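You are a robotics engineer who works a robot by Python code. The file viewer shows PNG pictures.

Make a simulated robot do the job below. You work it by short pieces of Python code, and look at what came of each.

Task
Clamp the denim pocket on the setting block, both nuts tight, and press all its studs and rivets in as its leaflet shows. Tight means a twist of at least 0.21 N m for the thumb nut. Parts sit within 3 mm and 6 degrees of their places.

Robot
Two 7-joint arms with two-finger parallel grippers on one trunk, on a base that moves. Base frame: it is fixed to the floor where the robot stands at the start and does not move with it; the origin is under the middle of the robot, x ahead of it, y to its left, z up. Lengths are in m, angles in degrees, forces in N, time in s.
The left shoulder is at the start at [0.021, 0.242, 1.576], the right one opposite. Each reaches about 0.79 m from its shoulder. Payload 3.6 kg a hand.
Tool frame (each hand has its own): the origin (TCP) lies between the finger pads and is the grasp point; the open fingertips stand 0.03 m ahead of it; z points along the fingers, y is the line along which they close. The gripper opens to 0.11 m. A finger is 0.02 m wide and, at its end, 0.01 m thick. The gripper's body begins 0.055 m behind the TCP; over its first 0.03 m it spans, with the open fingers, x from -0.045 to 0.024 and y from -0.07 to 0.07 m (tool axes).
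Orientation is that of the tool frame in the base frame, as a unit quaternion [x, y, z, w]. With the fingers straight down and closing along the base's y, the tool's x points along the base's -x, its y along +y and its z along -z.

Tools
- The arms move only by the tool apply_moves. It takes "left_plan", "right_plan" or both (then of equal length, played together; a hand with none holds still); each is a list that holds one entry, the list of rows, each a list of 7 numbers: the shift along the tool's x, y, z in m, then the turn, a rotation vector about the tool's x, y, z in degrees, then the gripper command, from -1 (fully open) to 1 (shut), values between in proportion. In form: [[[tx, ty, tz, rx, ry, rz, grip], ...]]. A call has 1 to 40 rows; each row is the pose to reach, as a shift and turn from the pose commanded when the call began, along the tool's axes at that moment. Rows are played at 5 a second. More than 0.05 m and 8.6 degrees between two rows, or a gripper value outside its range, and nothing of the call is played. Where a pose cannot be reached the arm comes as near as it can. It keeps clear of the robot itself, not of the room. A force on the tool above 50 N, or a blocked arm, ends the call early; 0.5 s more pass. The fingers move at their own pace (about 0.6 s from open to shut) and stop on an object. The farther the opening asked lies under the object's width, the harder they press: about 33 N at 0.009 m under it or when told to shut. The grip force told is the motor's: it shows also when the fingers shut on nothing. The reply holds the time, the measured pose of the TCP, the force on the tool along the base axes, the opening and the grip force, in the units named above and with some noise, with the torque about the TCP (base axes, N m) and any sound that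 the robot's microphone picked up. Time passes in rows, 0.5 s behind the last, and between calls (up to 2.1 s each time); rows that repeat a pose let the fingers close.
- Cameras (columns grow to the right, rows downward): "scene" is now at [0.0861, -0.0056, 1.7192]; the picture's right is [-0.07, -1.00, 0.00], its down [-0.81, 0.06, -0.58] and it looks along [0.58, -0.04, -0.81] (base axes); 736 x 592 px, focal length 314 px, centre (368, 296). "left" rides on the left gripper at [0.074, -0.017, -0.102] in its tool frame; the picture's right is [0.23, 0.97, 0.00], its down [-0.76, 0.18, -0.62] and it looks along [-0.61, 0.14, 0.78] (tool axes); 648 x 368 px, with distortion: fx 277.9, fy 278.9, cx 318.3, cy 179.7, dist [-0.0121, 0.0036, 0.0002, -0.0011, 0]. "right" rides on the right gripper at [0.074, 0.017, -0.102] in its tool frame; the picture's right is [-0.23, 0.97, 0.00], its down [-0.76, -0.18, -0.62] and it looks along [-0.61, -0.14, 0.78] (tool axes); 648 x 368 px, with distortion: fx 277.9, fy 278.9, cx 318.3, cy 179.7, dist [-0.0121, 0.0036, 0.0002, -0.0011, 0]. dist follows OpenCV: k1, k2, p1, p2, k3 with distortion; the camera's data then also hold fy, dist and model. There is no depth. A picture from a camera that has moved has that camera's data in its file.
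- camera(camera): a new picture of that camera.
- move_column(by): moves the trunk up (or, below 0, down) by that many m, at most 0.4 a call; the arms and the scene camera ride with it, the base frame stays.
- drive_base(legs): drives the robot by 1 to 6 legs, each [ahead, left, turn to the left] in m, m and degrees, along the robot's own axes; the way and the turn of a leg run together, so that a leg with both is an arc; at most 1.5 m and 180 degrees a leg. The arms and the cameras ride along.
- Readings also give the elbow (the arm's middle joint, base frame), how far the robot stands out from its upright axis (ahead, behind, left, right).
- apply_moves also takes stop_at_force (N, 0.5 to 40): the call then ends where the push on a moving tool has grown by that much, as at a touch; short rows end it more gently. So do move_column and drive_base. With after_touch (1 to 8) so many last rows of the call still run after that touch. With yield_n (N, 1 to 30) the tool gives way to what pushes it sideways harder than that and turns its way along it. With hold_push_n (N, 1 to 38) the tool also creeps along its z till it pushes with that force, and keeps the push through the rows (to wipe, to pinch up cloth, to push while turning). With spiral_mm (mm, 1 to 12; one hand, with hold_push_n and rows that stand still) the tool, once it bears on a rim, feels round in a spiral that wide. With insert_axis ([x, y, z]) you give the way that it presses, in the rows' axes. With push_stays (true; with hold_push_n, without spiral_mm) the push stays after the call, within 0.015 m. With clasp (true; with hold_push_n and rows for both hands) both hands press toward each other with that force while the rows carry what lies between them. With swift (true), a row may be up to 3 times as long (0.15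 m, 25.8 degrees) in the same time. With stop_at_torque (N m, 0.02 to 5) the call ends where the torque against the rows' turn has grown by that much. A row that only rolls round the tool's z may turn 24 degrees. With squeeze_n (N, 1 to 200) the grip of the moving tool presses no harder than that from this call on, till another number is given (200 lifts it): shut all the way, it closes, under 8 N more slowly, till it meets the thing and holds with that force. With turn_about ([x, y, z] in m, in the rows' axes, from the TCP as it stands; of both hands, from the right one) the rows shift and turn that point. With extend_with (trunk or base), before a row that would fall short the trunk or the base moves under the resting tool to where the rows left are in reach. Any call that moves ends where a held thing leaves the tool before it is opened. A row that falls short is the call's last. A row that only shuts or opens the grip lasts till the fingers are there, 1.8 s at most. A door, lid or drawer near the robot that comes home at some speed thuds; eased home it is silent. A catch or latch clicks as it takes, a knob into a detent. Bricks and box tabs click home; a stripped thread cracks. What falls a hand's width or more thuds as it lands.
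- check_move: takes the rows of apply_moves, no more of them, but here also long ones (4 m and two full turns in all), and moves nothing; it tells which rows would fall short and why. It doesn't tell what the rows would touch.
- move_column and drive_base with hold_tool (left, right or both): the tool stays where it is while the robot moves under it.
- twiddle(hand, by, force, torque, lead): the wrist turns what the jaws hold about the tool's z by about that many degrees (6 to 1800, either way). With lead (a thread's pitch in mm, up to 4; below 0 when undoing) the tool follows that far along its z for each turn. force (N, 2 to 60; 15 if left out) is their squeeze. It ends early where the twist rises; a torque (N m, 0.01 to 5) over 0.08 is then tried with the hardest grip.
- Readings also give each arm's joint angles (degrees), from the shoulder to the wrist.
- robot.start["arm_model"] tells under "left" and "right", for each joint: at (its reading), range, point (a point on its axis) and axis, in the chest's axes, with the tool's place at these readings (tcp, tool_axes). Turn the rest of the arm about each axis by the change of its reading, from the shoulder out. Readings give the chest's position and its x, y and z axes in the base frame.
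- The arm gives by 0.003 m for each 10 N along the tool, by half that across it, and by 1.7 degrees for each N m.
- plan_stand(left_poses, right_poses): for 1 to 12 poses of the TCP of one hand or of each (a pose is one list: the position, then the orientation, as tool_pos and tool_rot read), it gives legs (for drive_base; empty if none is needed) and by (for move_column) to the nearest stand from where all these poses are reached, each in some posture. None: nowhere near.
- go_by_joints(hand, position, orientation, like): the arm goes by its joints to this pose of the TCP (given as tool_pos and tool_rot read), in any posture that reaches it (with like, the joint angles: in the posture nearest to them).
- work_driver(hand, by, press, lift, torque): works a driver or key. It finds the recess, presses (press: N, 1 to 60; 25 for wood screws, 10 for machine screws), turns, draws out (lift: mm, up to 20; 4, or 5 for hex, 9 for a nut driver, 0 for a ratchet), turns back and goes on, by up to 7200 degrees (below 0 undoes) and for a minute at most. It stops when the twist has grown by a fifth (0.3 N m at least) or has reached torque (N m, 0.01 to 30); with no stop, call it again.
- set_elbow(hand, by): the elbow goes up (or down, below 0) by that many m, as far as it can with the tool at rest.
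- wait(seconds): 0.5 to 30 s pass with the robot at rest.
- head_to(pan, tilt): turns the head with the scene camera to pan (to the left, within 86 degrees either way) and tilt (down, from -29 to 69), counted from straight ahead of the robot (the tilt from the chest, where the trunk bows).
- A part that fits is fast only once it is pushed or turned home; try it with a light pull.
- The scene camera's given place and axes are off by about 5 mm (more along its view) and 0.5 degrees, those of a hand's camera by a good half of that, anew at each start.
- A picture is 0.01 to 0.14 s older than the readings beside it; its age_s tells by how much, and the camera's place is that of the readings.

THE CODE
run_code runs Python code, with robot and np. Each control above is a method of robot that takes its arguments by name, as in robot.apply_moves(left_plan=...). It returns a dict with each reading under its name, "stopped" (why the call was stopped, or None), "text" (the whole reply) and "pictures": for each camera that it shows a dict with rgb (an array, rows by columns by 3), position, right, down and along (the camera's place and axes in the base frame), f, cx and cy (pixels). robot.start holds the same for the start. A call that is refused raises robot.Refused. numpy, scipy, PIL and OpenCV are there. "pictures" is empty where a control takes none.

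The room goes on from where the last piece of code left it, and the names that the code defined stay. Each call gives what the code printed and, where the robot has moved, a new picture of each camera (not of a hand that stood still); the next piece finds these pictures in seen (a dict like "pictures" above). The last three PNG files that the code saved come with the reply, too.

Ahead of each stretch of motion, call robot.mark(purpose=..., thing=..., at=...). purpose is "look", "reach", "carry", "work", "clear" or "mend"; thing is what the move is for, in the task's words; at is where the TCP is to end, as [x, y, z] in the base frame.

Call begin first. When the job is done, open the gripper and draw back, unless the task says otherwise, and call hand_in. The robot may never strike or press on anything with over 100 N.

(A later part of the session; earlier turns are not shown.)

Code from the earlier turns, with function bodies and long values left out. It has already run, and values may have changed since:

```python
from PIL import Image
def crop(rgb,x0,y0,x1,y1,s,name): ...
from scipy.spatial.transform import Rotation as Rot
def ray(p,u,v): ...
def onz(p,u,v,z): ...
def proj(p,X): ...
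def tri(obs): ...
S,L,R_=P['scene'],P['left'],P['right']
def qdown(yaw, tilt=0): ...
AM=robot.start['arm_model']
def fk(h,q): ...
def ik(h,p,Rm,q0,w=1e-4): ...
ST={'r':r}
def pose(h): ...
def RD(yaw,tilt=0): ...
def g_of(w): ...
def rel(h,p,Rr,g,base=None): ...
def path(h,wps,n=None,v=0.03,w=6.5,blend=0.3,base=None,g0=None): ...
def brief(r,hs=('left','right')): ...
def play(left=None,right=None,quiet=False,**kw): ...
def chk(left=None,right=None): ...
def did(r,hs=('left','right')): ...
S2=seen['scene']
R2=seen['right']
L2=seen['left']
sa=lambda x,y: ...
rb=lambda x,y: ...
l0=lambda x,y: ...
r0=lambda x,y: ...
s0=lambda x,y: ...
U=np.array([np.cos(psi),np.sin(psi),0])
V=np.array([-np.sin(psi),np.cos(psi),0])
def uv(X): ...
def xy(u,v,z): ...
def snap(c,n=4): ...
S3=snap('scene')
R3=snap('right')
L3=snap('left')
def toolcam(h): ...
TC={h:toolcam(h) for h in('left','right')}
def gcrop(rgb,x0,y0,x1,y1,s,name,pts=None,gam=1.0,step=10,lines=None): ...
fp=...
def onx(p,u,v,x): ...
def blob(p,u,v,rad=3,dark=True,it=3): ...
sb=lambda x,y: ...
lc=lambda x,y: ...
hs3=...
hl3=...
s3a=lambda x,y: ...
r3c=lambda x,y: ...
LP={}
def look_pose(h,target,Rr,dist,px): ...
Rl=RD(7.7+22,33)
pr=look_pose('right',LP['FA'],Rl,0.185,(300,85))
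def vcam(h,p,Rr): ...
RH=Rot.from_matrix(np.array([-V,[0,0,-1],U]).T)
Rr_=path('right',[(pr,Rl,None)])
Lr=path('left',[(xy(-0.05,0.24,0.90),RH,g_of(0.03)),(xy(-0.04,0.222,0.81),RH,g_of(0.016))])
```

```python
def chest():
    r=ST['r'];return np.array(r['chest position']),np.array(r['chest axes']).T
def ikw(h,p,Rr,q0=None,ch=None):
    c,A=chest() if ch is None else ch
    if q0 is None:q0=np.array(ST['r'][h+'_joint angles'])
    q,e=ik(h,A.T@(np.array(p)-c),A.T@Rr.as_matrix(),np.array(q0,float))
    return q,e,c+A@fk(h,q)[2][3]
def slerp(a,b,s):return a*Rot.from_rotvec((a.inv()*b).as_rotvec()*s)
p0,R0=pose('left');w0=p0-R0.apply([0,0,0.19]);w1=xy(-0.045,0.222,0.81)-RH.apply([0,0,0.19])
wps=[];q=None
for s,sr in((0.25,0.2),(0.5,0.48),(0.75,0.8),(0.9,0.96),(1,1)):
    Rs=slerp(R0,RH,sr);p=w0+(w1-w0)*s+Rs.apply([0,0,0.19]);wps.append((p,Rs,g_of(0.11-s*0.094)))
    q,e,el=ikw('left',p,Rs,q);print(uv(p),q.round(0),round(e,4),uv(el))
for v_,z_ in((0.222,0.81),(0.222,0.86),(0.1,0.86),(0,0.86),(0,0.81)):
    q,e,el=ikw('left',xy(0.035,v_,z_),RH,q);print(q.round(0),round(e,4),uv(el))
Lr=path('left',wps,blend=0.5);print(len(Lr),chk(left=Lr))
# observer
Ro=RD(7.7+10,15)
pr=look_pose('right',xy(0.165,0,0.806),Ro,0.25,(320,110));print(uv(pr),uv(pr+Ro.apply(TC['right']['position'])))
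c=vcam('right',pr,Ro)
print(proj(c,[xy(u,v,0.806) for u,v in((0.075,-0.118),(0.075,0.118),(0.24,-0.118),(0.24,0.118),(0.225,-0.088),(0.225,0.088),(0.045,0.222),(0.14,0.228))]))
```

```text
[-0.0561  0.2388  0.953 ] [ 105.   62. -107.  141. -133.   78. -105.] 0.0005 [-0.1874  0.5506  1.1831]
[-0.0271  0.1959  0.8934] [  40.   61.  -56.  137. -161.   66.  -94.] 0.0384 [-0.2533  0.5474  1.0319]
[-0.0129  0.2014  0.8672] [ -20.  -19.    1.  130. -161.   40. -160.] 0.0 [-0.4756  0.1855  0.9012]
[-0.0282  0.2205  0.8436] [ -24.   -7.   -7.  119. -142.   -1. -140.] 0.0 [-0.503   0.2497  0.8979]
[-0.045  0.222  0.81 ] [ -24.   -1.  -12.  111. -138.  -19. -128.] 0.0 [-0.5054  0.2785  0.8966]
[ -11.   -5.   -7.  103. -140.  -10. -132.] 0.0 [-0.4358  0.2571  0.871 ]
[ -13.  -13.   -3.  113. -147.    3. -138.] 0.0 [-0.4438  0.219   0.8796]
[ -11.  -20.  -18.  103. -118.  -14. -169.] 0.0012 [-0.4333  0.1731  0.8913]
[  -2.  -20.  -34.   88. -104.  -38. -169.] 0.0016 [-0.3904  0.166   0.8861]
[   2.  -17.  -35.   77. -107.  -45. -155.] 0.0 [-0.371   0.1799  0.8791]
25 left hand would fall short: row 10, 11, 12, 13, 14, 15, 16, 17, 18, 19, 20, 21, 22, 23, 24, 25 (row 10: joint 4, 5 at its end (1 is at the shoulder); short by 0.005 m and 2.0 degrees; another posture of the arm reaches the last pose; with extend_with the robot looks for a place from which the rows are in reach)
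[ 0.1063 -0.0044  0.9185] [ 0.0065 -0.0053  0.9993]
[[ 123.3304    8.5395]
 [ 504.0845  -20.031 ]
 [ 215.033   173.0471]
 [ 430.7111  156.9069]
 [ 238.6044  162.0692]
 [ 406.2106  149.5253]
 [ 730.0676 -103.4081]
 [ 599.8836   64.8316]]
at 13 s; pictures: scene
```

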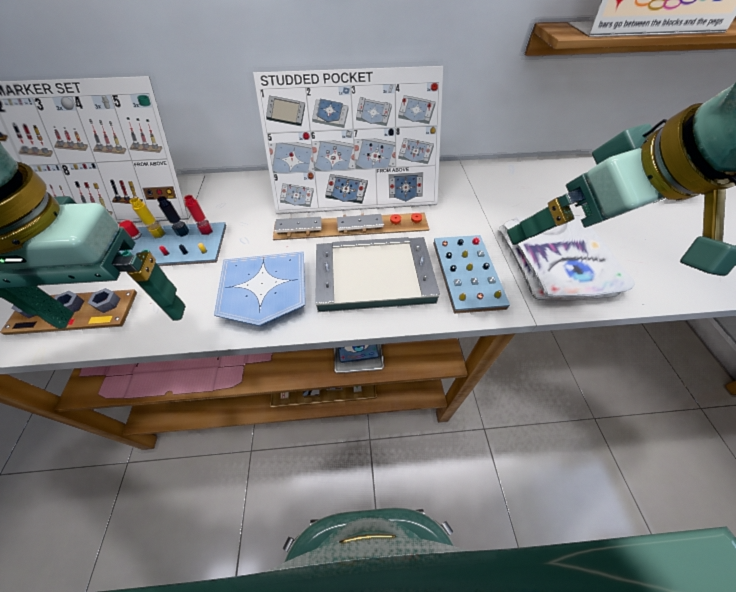

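```python
rng=np.random.default_rng(0)
def margin(h,q):
    lo,hi=np.array(AM[h]['range']).T;return float(np.min(np.minimum(q-lo,hi-q)))
def sols(h,p,Rr,n=30):
    lo,hi=np.array(AM[h]['range']).T;out=[]
    for i in range(n):
        q,e,el=ikw(h,p,Rr,rng.uniform(lo*0.8,hi*0.8))
        if e<1e-3:out.append((q,el))
    return out
RH2=RH*Rot.from_euler('z',180,degrees=True)
for nm,Rr in(('cam inner',RH),('cam outer',RH2)):
    print(nm)
    for q,el in sorted(sols('left',xy(-0.045,0.222,0.81),Rr,24),key=lambda a:a[0][1]):
        q2=q;ms=[]
        for v_,z_ in((0.222,0.81),(0.222,0.86),(0.1,0.86),(0,0.86),(0,0.81)):
            q2,e,el2=ikw('left',xy(0.035,v_,z_),Rr,q2);ms.append(margin('left',q2) if e<1e-3 else -1)
        print(q.round(0),uv(el).round(2),'->',q2.round(0),round(min(ms)))
```

```text
cam inner
[-26. -20.   3. 111. 138. -21. -53.] [-0.5   0.18  0.92] -> [  5. -13. -41.  77.  57.  51.  -3.] 6
[-26. -20.   3. 111. 138. -21. -53.] [-0.5   0.18  0.92] -> [  5. -14. -40.  77.  56.  50.  -3.] 6
[-26. -19.   2. 111. 141. -20. -56.] [-0.5   0.19  0.91] -> [  5. -13. -41.  77.  57.  51.  -3.] 6
[-26. -18.   2. 111. -47.  20. 112.] [-0.5   0.19  0.91] -> [ -4. -20. -30.  90. -88. -29. 169.] -1
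[-26. -17.   1. 111. 146. -19. -62.] [-0.5   0.2   0.91] -> [  4. -15. -39.  77.  54.  49.  -2.] 5
[-26. -17.   0. 111. -42.  19. 108.] [-0.51  0.2   0.91] -> [ -4. -20. -30.  90. -88. -29. 169.] -1
[-26. -15.  -1. 111. 153. -18. -68.] [-0.51  0.21  0.91] -> [  4. -14. -40.  77.  55.  49.  -2.] 5
[-26. -15.  -1. 111. -35.  17. 103.] [-0.51  0.21  0.91] -> [ -4. -20. -30.  90. -88. -29. 169.] -1
[-26. -11.  -4. 111. -18.  16.  88.] [-0.51  0.23  0.91] -> [ -4. -20. -30.  90. -88. -29. 169.] -1
[-25.  -3. -10. 111.  22.  17.  52.] [-0.51  0.27  0.9 ] -> [  3. -16. -37.  77.  51.  46.   0.] 3
[ -25.   -2.  -10.  111. -145.  -17. -123.] [-0.51  0.27  0.9 ] -> [   2.  -17.  -35.   77. -107.  -45. -155.] -1
[ -24.    2.  -14.  111. -128.  -21. -136.] [-0.5   0.29  0.89] -> [   2.  -17.  -35.   77. -107.  -45. -155.] -1
[ -22.    9.  -19.  111. -110.  -28. -146.] [-0.49  0.33  0.89] -> [   2.  -17.  -35.   77. -107.  -45. -155.] -1
[ -21.   11.  -22.  111. -106.  -31. -148.] [-0.49  0.34  0.89] -> [   2.  -17.  -35.   77. -107.  -45. -155.] -1
[  -2.   35.  -52.  111.  -69.  -68. -145.] [-0.39  0.45  0.9 ] -> [  17.   -3.  -60.   77.  -68.  -71. -154.] 4
[   5.   38.  -61.  111.  -62.  -76. -142.] [-0.36  0.46  0.91] -> [  26.    0.  -73.   77.  -53.  -83. -148.] 9
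[  45.   40. -111.  111.   76.  119.  -14.] [-0.22  0.47  0.96] -> [ 41.   2. -94.  77.  90. 103. -17.] 25
[ 16.  42. -76. 111.  76.  89.  -8.] [-0.32  0.47  0.92] -> [ 32.   2. -81.  77.  84.  91. -17.] 25
[  17.   42.  -76.  111.  -51.  -89. -135.] [-0.32  0.47  0.92] -> [  35.    2.  -85.   77.  -37.  -95. -140.] 18
[  24.   43.  -85.  111.  -45.  -97. -131.] [-0.29  0.48  0.93] -> [  36.    2.  -87.   77.  -34.  -97. -138.] 25
[ 27.  43. -89. 111.  77. 100. -10.] [-0.28  0.48  0.94] -> [ 35.   2. -86.  77.  86.  96. -17.] 25
cam outer
[-26. -20.   3. 111. -53.  21. -64.] [-0.5   0.18  0.92] -> [   4.  -15.  -39.   77. -101.  -48.   24.] 6
[-26. -18.   2. 111. 142. -20. 122.] [-0.5   0.19  0.91] -> [ 14.  -6. -55.  77.  69.  65. 169.] 3
[-26. -17.   0. 111. -41.  18. -73.] [-0.51  0.2   0.91] -> [   3.  -15.  -38.   77. -102.  -47.   24.] 5
[ -25.   -3.  -10.  111.   25.   17. -130.] [-0.51  0.27  0.9 ] -> [  -0.  -20.  -30.   77.   39.   40. -169.] -1
[ -24.    1.  -13.  111.   39.   20. -144.] [-0.5   0.29  0.9 ] -> [  -0.  -20.  -30.   77.   39.   40. -169.] -1
[ -23.    3.  -15.  111. -126.  -22.   43.] [-0.5   0.3   0.89] -> [  6. -13. -42.  77. -95. -52.  23.] 9
[ -23.    3.  -15.  111. -124.  -22.   42.] [-0.5   0.3   0.89] -> [  6. -12. -43.  77. -94. -52.  23.] 9
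[ -21.   10.  -20.  111.   57.   29. -162.] [-0.49  0.33  0.89] -> [  -0.  -20.  -30.   77.   39.   40. -169.] -1
[ -2.  35. -52. 111. -69. -67.  34.] [-0.39  0.45  0.9 ] -> [ 22.  -1. -67.  77. -59. -78.  29.] 22
[  9.  40. -66. 111. -58. -80.  40.] [-0.35  0.47  0.92] -> [ 28.   1. -76.  77. -48. -87.  34.] 24
[ 11.  41. -69. 111. -56. -83.  42.] [-0.34  0.47  0.92] -> [ 31.   2. -79.  77. -44. -90.  36.] 25
[  42.   41. -107.  111.   76.  115.  167.] [-0.23  0.47  0.96] -> [ 14.  -6. -55.  77.  69.  65. 169.] -1
[ 18.  42. -77. 111. -50. -90.  45.] [-0.31  0.48  0.93] -> [ 33.   2. -82.  77. -40. -93.  38.] 25
[ 22.  43. -83. 111. -46. -95.  48.] [-0.3   0.48  0.93] -> [ 36.   2. -86.  77. -36. -96.  41.] 25
[ 22.  43. -83. 111. -46. -95.  48.] [-0.3   0.48  0.93] -> [ 36.   2. -86.  77. -35. -96.  41.] 25
[ 26.  43. -88. 111. -43. -99.  51.] [-0.28  0.48  0.94] -> [ 37.   2. -87.  77. -34. -97.  42.] 25
[  29.   43.  -92.  111.  -40. -102.   53.] [-0.27  0.48  0.94] -> [ 37.   2. -88.  77. -33. -98.  43.] 25
at 13 s; pictures: none, as the robot has not moved
```

```python
def fkw(h,q):
    c,A=chest();p,Rm,pts=fk(h,q);return c+A@p,Rot.from_matrix(A@Rm),c+pts@A.T
q0=np.array(ST['r']['left_joint angles'])
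for like in([27,43,-89,111,77,100,-10],[24,43,-85,111,-45,-97,-131]):
    q1,e,_=ikw('left',xy(-0.06,0.222,0.85),RH,like);print(q1.round(0),e)
    for s in np.linspace(0,1,11):
        p,Rr,pts=fkw('left',q0+(q1-q0)*s);z=Rr.apply([0,0,1]);print('  ',uv(p).round(3),np.array([z@U,z@V,z[2]]).round(2),'wrist',uv(pts[5]).round(2))
```

```text
[ 27.  46. -89. 121.  76. 103. -18.] 4.061179935499937e-08
   [-0.063  0.297  1.048] [-0.  0. -1.] wrist [-0.06  0.3   1.24]
   [-0.134  0.267  1.025] [-0.43 -0.12 -0.9 ] wrist [-0.05  0.29  1.19]
   [-0.193  0.241  1.035] [-0.77 -0.22 -0.6 ] wrist [-0.05  0.28  1.15]
   [-0.229  0.221  1.069] [-0.94 -0.29 -0.18] wrist [-0.05  0.28  1.1 ]
   [-0.232  0.207  1.11 ] [-0.91 -0.32  0.27] wrist [-0.06  0.27  1.06]
   [-0.204  0.2    1.14 ] [-0.67 -0.32  0.67] wrist [-0.08  0.26  1.01]
   [-0.154  0.199  1.146] [-0.29 -0.29  0.91] wrist [-0.1   0.25  0.97]
   [-0.097  0.203  1.116] [ 0.17 -0.23  0.96] wrist [-0.13  0.25  0.93]
   [-0.052  0.209  1.05 ] [ 0.59 -0.15  0.79] wrist [-0.16  0.24  0.9 ]
   [-0.036  0.216  0.957] [ 0.89 -0.07  0.45] wrist [-0.21  0.23  0.87]
   [-0.06   0.222  0.85 ] [ 1. -0.  0.] wrist [-0.25  0.22  0.85]
[  23.   46.  -85.  121.  -43.  -99. -136.] 1.606241008212104e-08
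   [-0.063  0.297  1.048] [-0.  0. -1.] wrist [-0.06  0.3   1.24]
   [-0.053  0.245  1.01 ] [-0.   -0.23 -0.97] wrist [-0.05  0.29  1.19]
   [-0.051  0.19   0.984] [-0.02 -0.49 -0.87] wrist [-0.05  0.28  1.15]
   [-0.052  0.139  0.972] [-0.01 -0.72 -0.7 ] wrist [-0.05  0.28  1.1 ]
   [-0.049  0.1    0.969] [ 0.06 -0.88 -0.47] wrist [-0.06  0.27  1.06]
   [-0.038  0.08   0.969] [ 0.2  -0.95 -0.23] wrist [-0.08  0.26  1.01]
   [-0.023  0.079  0.964] [ 0.4  -0.91 -0.04] wrist [-0.1   0.25  0.97]
   [-0.009  0.099  0.946] [ 0.63 -0.77  0.07] wrist [-0.13  0.25  0.93]
   [-0.007  0.133  0.917] [ 0.83 -0.55  0.09] wrist [-0.16  0.24  0.9 ]
   [-0.023  0.177  0.882] [ 0.96 -0.28  0.05] wrist [-0.21  0.23  0.87]
   [-0.06   0.222  0.85 ] [ 1. -0.  0.] wrist [-0.25  0.22  0.85]
at 13 s; pictures: none, as the robot has not moved
```

```python
robot.mark(purpose="reach",thing="denim pocket",at=xy(-0.03,0.222,0.812).tolist())
r=did(robot.go_by_joints(hand='left',position=xy(-0.07,0.222,0.86).tolist(),orientation=RH.as_quat().tolist(),like=[23,46,-85,121,-43,-99,-136]),['left'])
pr=look_pose('right',xy(0.165,0.0,0.806),Ro,0.27,(322,103));print(uv(pr))
Lr=path('left',[(xy(-0.06,0.222,0.825),RH,g_of(0.03)),(xy(-0.035,0.222,0.812),RH,g_of(0.02))],n=16)
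Rr_=path('right',[(pr,Ro,None)],n=16)
t=chk(Lr,Rr_);print(t)
if 'every row' in t: play(Lr,Rr_)
```

```text
t 17.3 stopped: None
  left [0.4786, 0.0105, 0.8597] ypr [ 97.5  -0.1 -89.8] F [-0.6, 0.7, 0.1] T [0.04, 0.01, -0.01] gap 0.1101 0.1 q [20.1, 46.5, -82.6, 123.7, -44.9, -98.0, -139.0] el [0.2071, 0.2488, 0.9444]
  base [0.1398, -0.209, 7.0] chest [0.1957, -0.2019, 1.1764] [0.9794, 0.1276, -0.1568] out [0.483, 0.315, 0.513, 0.596] head [-4.2, 54.2] trunk [-0.29, 0.473]
[ 0.0985 -0.0072  0.9378]
every row is in reach
t 21.3 stopped: None
  left [0.5137, 0.0159, 0.8124] ypr [ 97.7   0.1 -90.2] F [-0.2, 0.9, -0.5] T [-0.04, 0.04, 0.0] gap 0.0199 0.2 q [23.4, 42.2, -82.6, 110.3, -45.7, -93.8, -132.4] el [0.2256, 0.2352, 0.9325]
  right [0.6774, -0.1929, 0.9376] ypr [ 17.8 -15.1  -0.2] F [0.7, -0.1, 0.3] T [-0.04, -0.04, -0.01] gap 0.1103 0.0 q [78.4, 19.5, -72.6, 94.5, 95.8, -114.4, 95.9] el [0.5427, -0.4807, 1.0752]
  ! left joints allow a turn about the tool's z of: [110.0, -320.0]
  ! right joints allow a turn about the tool's z of: [70.0, -270.0]
at 21 s; pictures: scene, right, left
```

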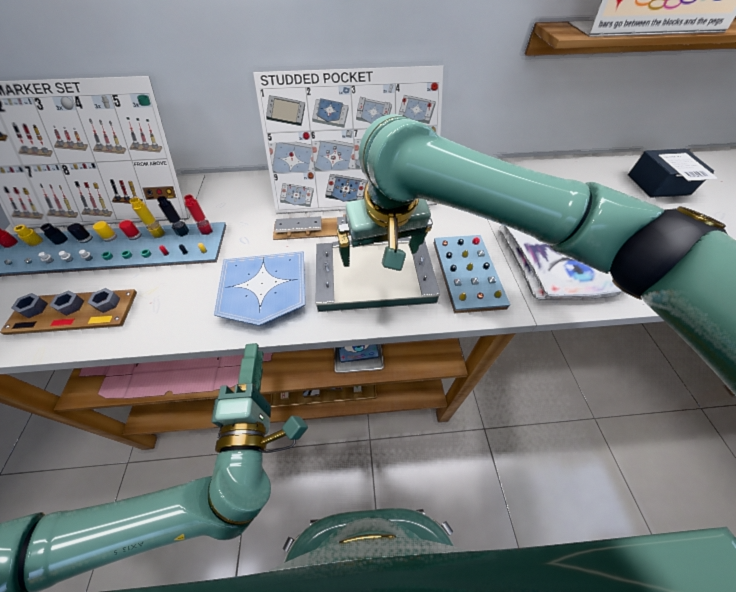

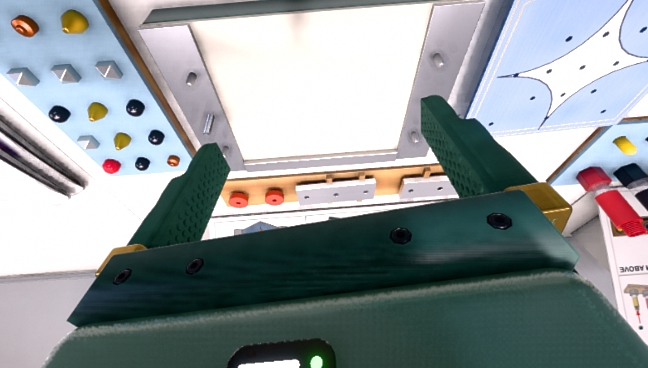

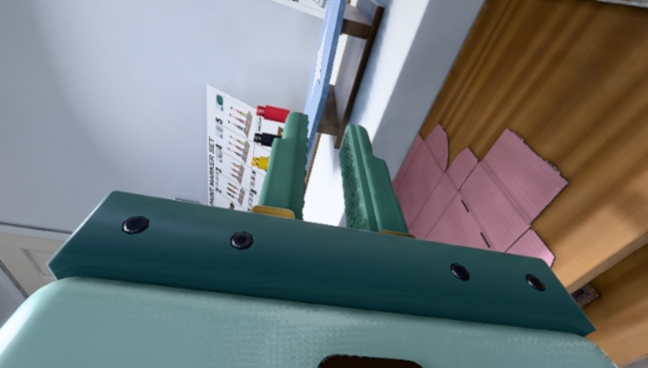

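```python
S4=snap('scene');R4=snap('right');L4=snap('left')
gcrop(L4['rgb'],270,0,430,240,5,'a.png',gam=0.8)
gcrop(R4['rgb'],100,0,500,215,3.6,'b.png',gam=1.5,step=20)
gcrop(R4['rgb'],440,0,648,150,6,'c.png',gam=1.3)
```

```text
at 21 s; pictures: a.png, b.png, c.png
```

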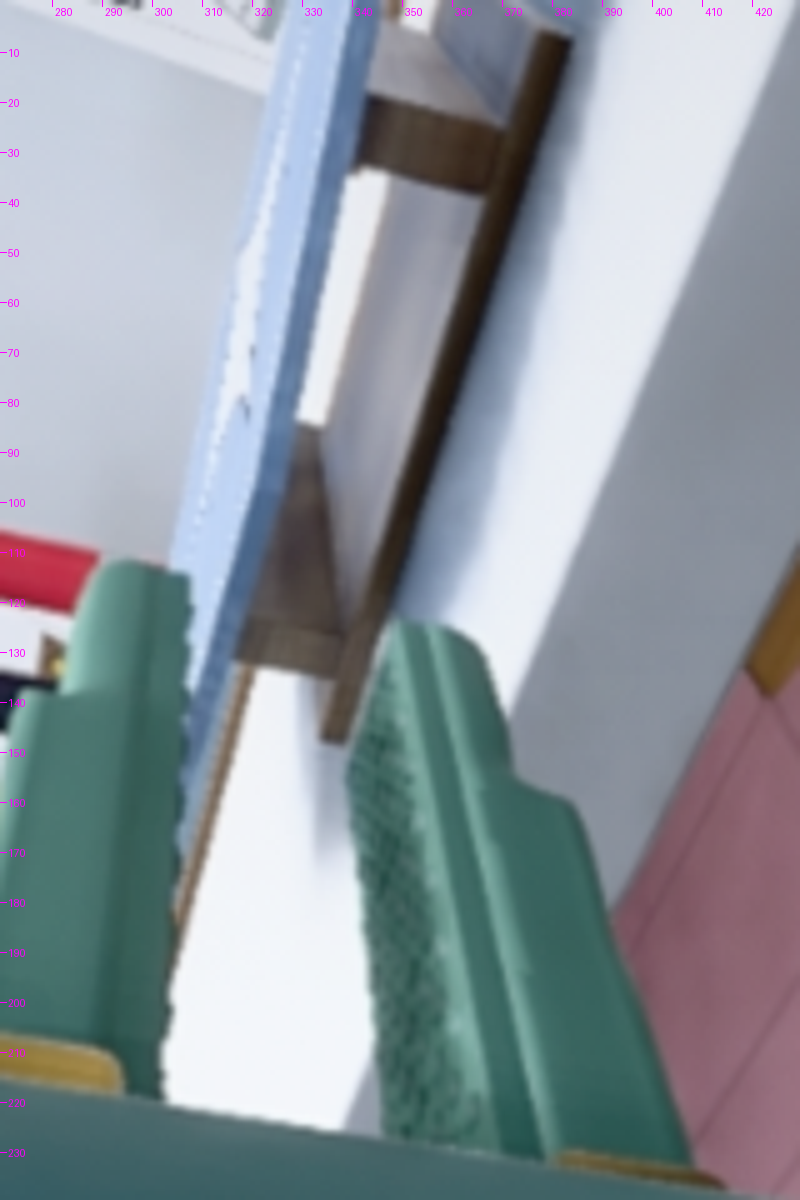

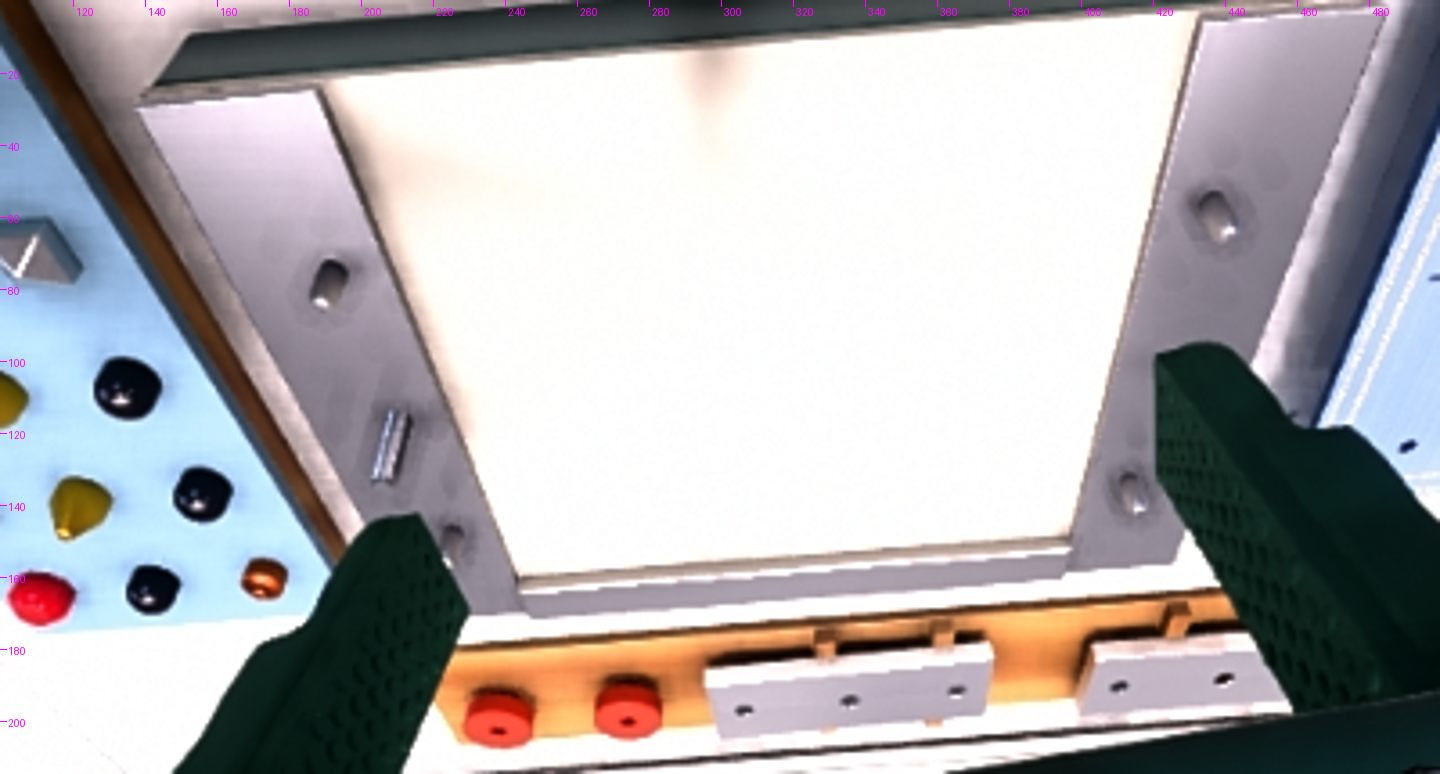

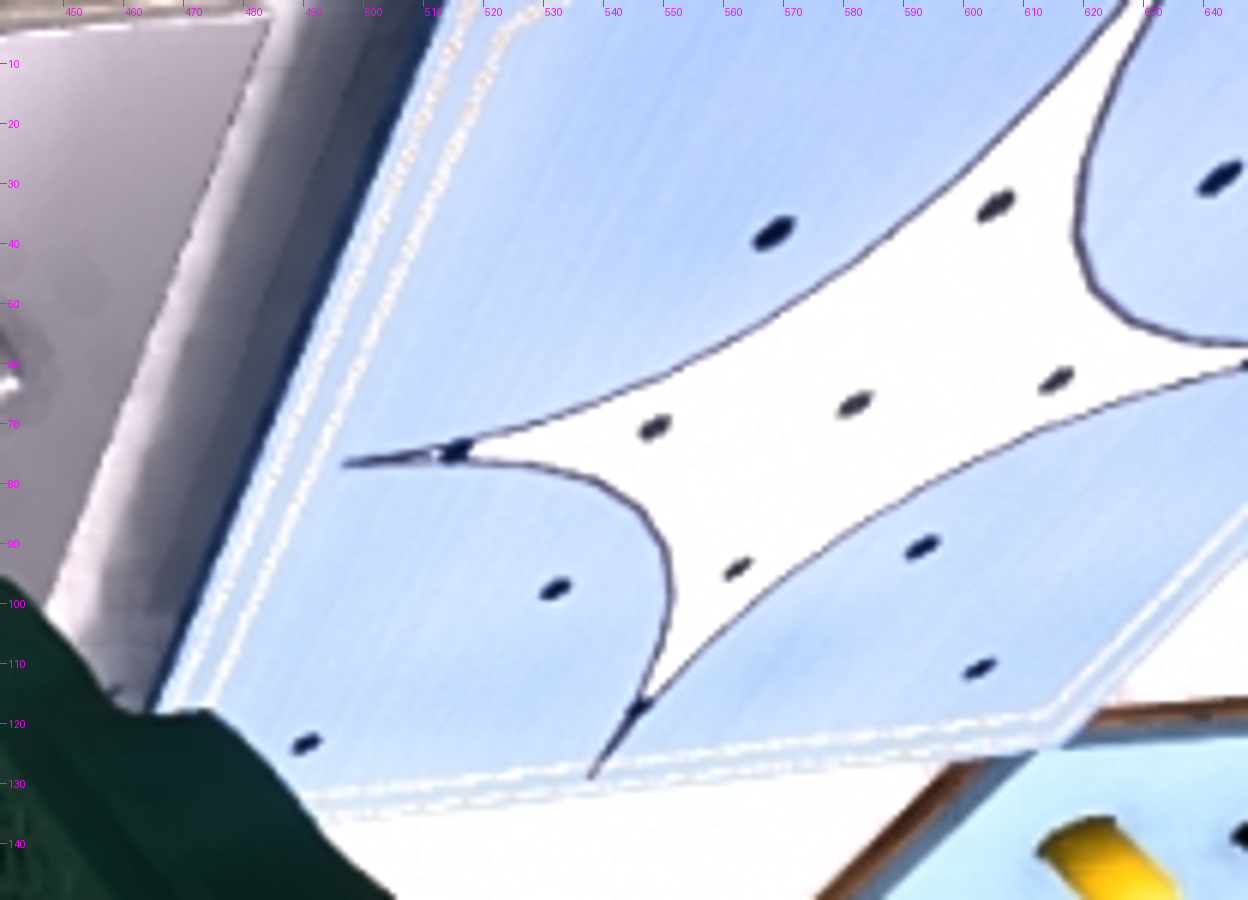

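```python
for p,c in((S,'scene'),(S2,'scene'),(L,'left'),(L2,'left'),(R_,'right'),(R2,'right')):p['cam']=c
PIC=dict(S=S,S2=S2,S3=S3,L=L,L3=L3,L4=L4,R1=R_,R2=R2,R3=R3,R4=R4)
STAND=dict(S=0,S2=0,L=0,R1=0,R2=0,S3=1,L3=1,L4=1,R3=1,R4=1)
gcrop(R4['rgb'],125,0,275,180,6,'a.png',gam=1.5)
gcrop(R4['rgb'],370,0,500,180,6,'b.png',gam=1.5)
gcrop(S3['rgb'],305,208,450,318,9,'c.png')
```

```text
at 21 s; pictures: a.png, b.png, c.png
```

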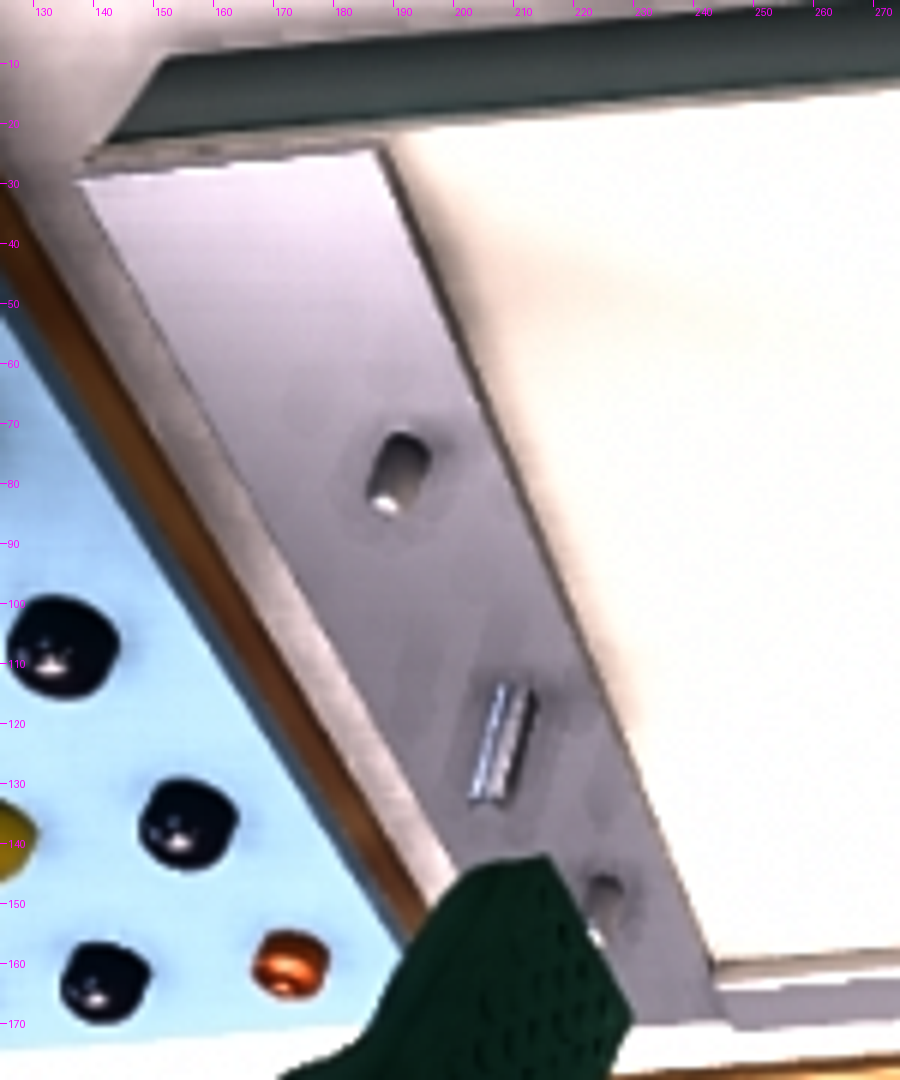

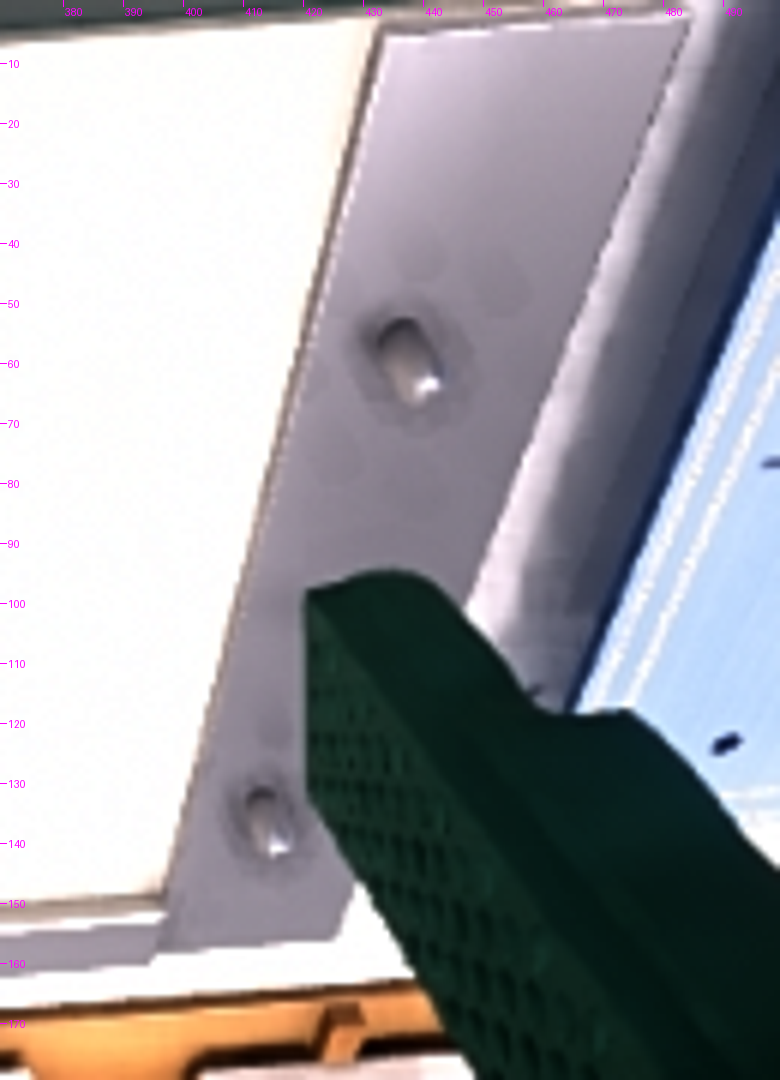

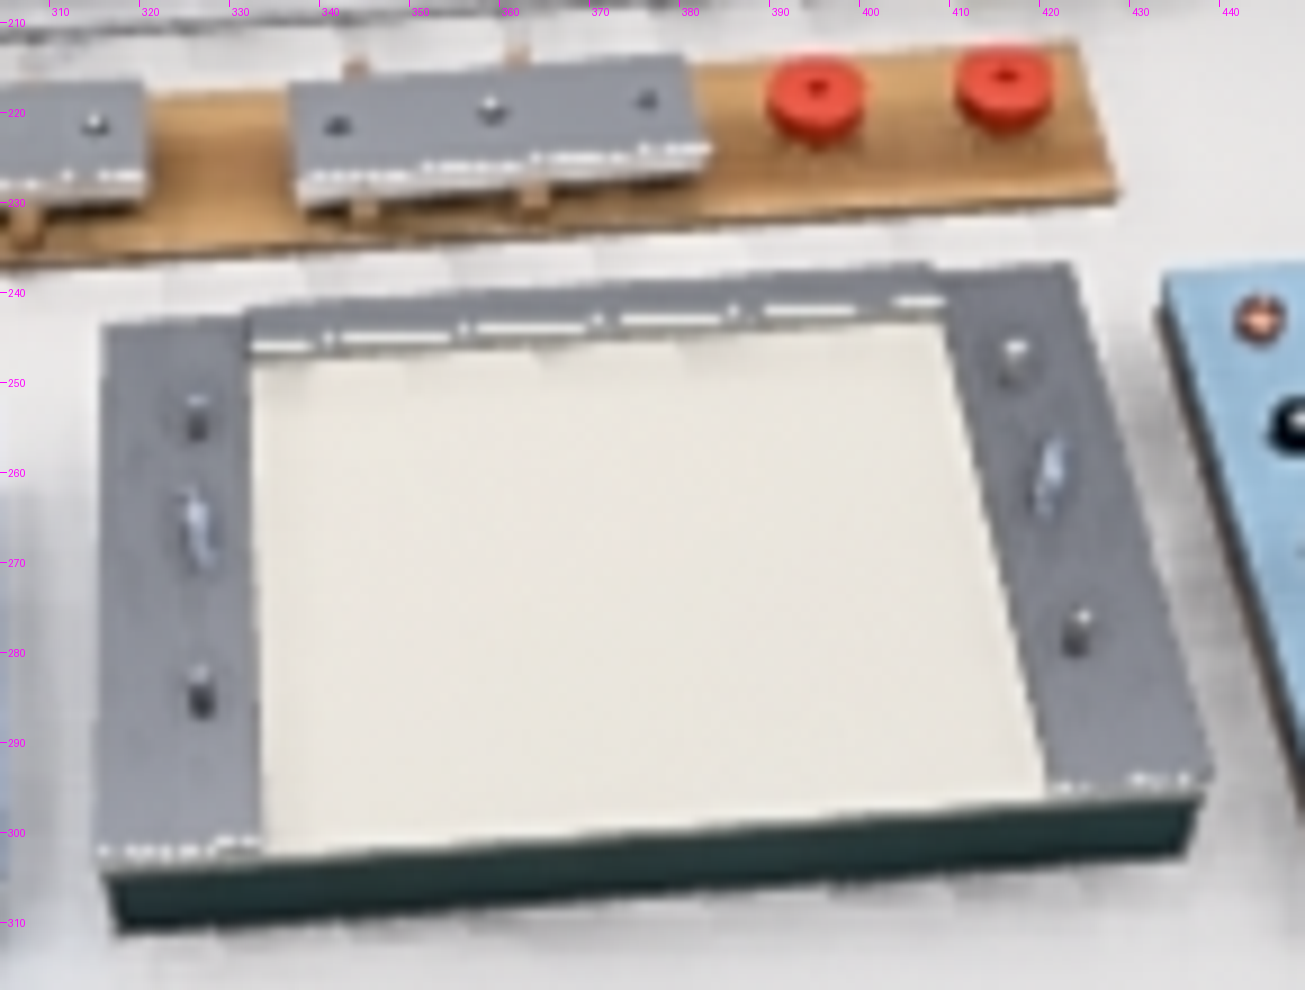

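```python
gcrop(R3['rgb'],315,0,560,125,6,'a.png',gam=1.5)
gcrop(R2['rgb'],235,40,520,165,5,'b.png',gam=1.5)
gcrop(L3['rgb'],180,80,320,225,7,'c.png',gam=1.0)
```

```text
at 21 s; pictures: a.png, b.png, c.png
```

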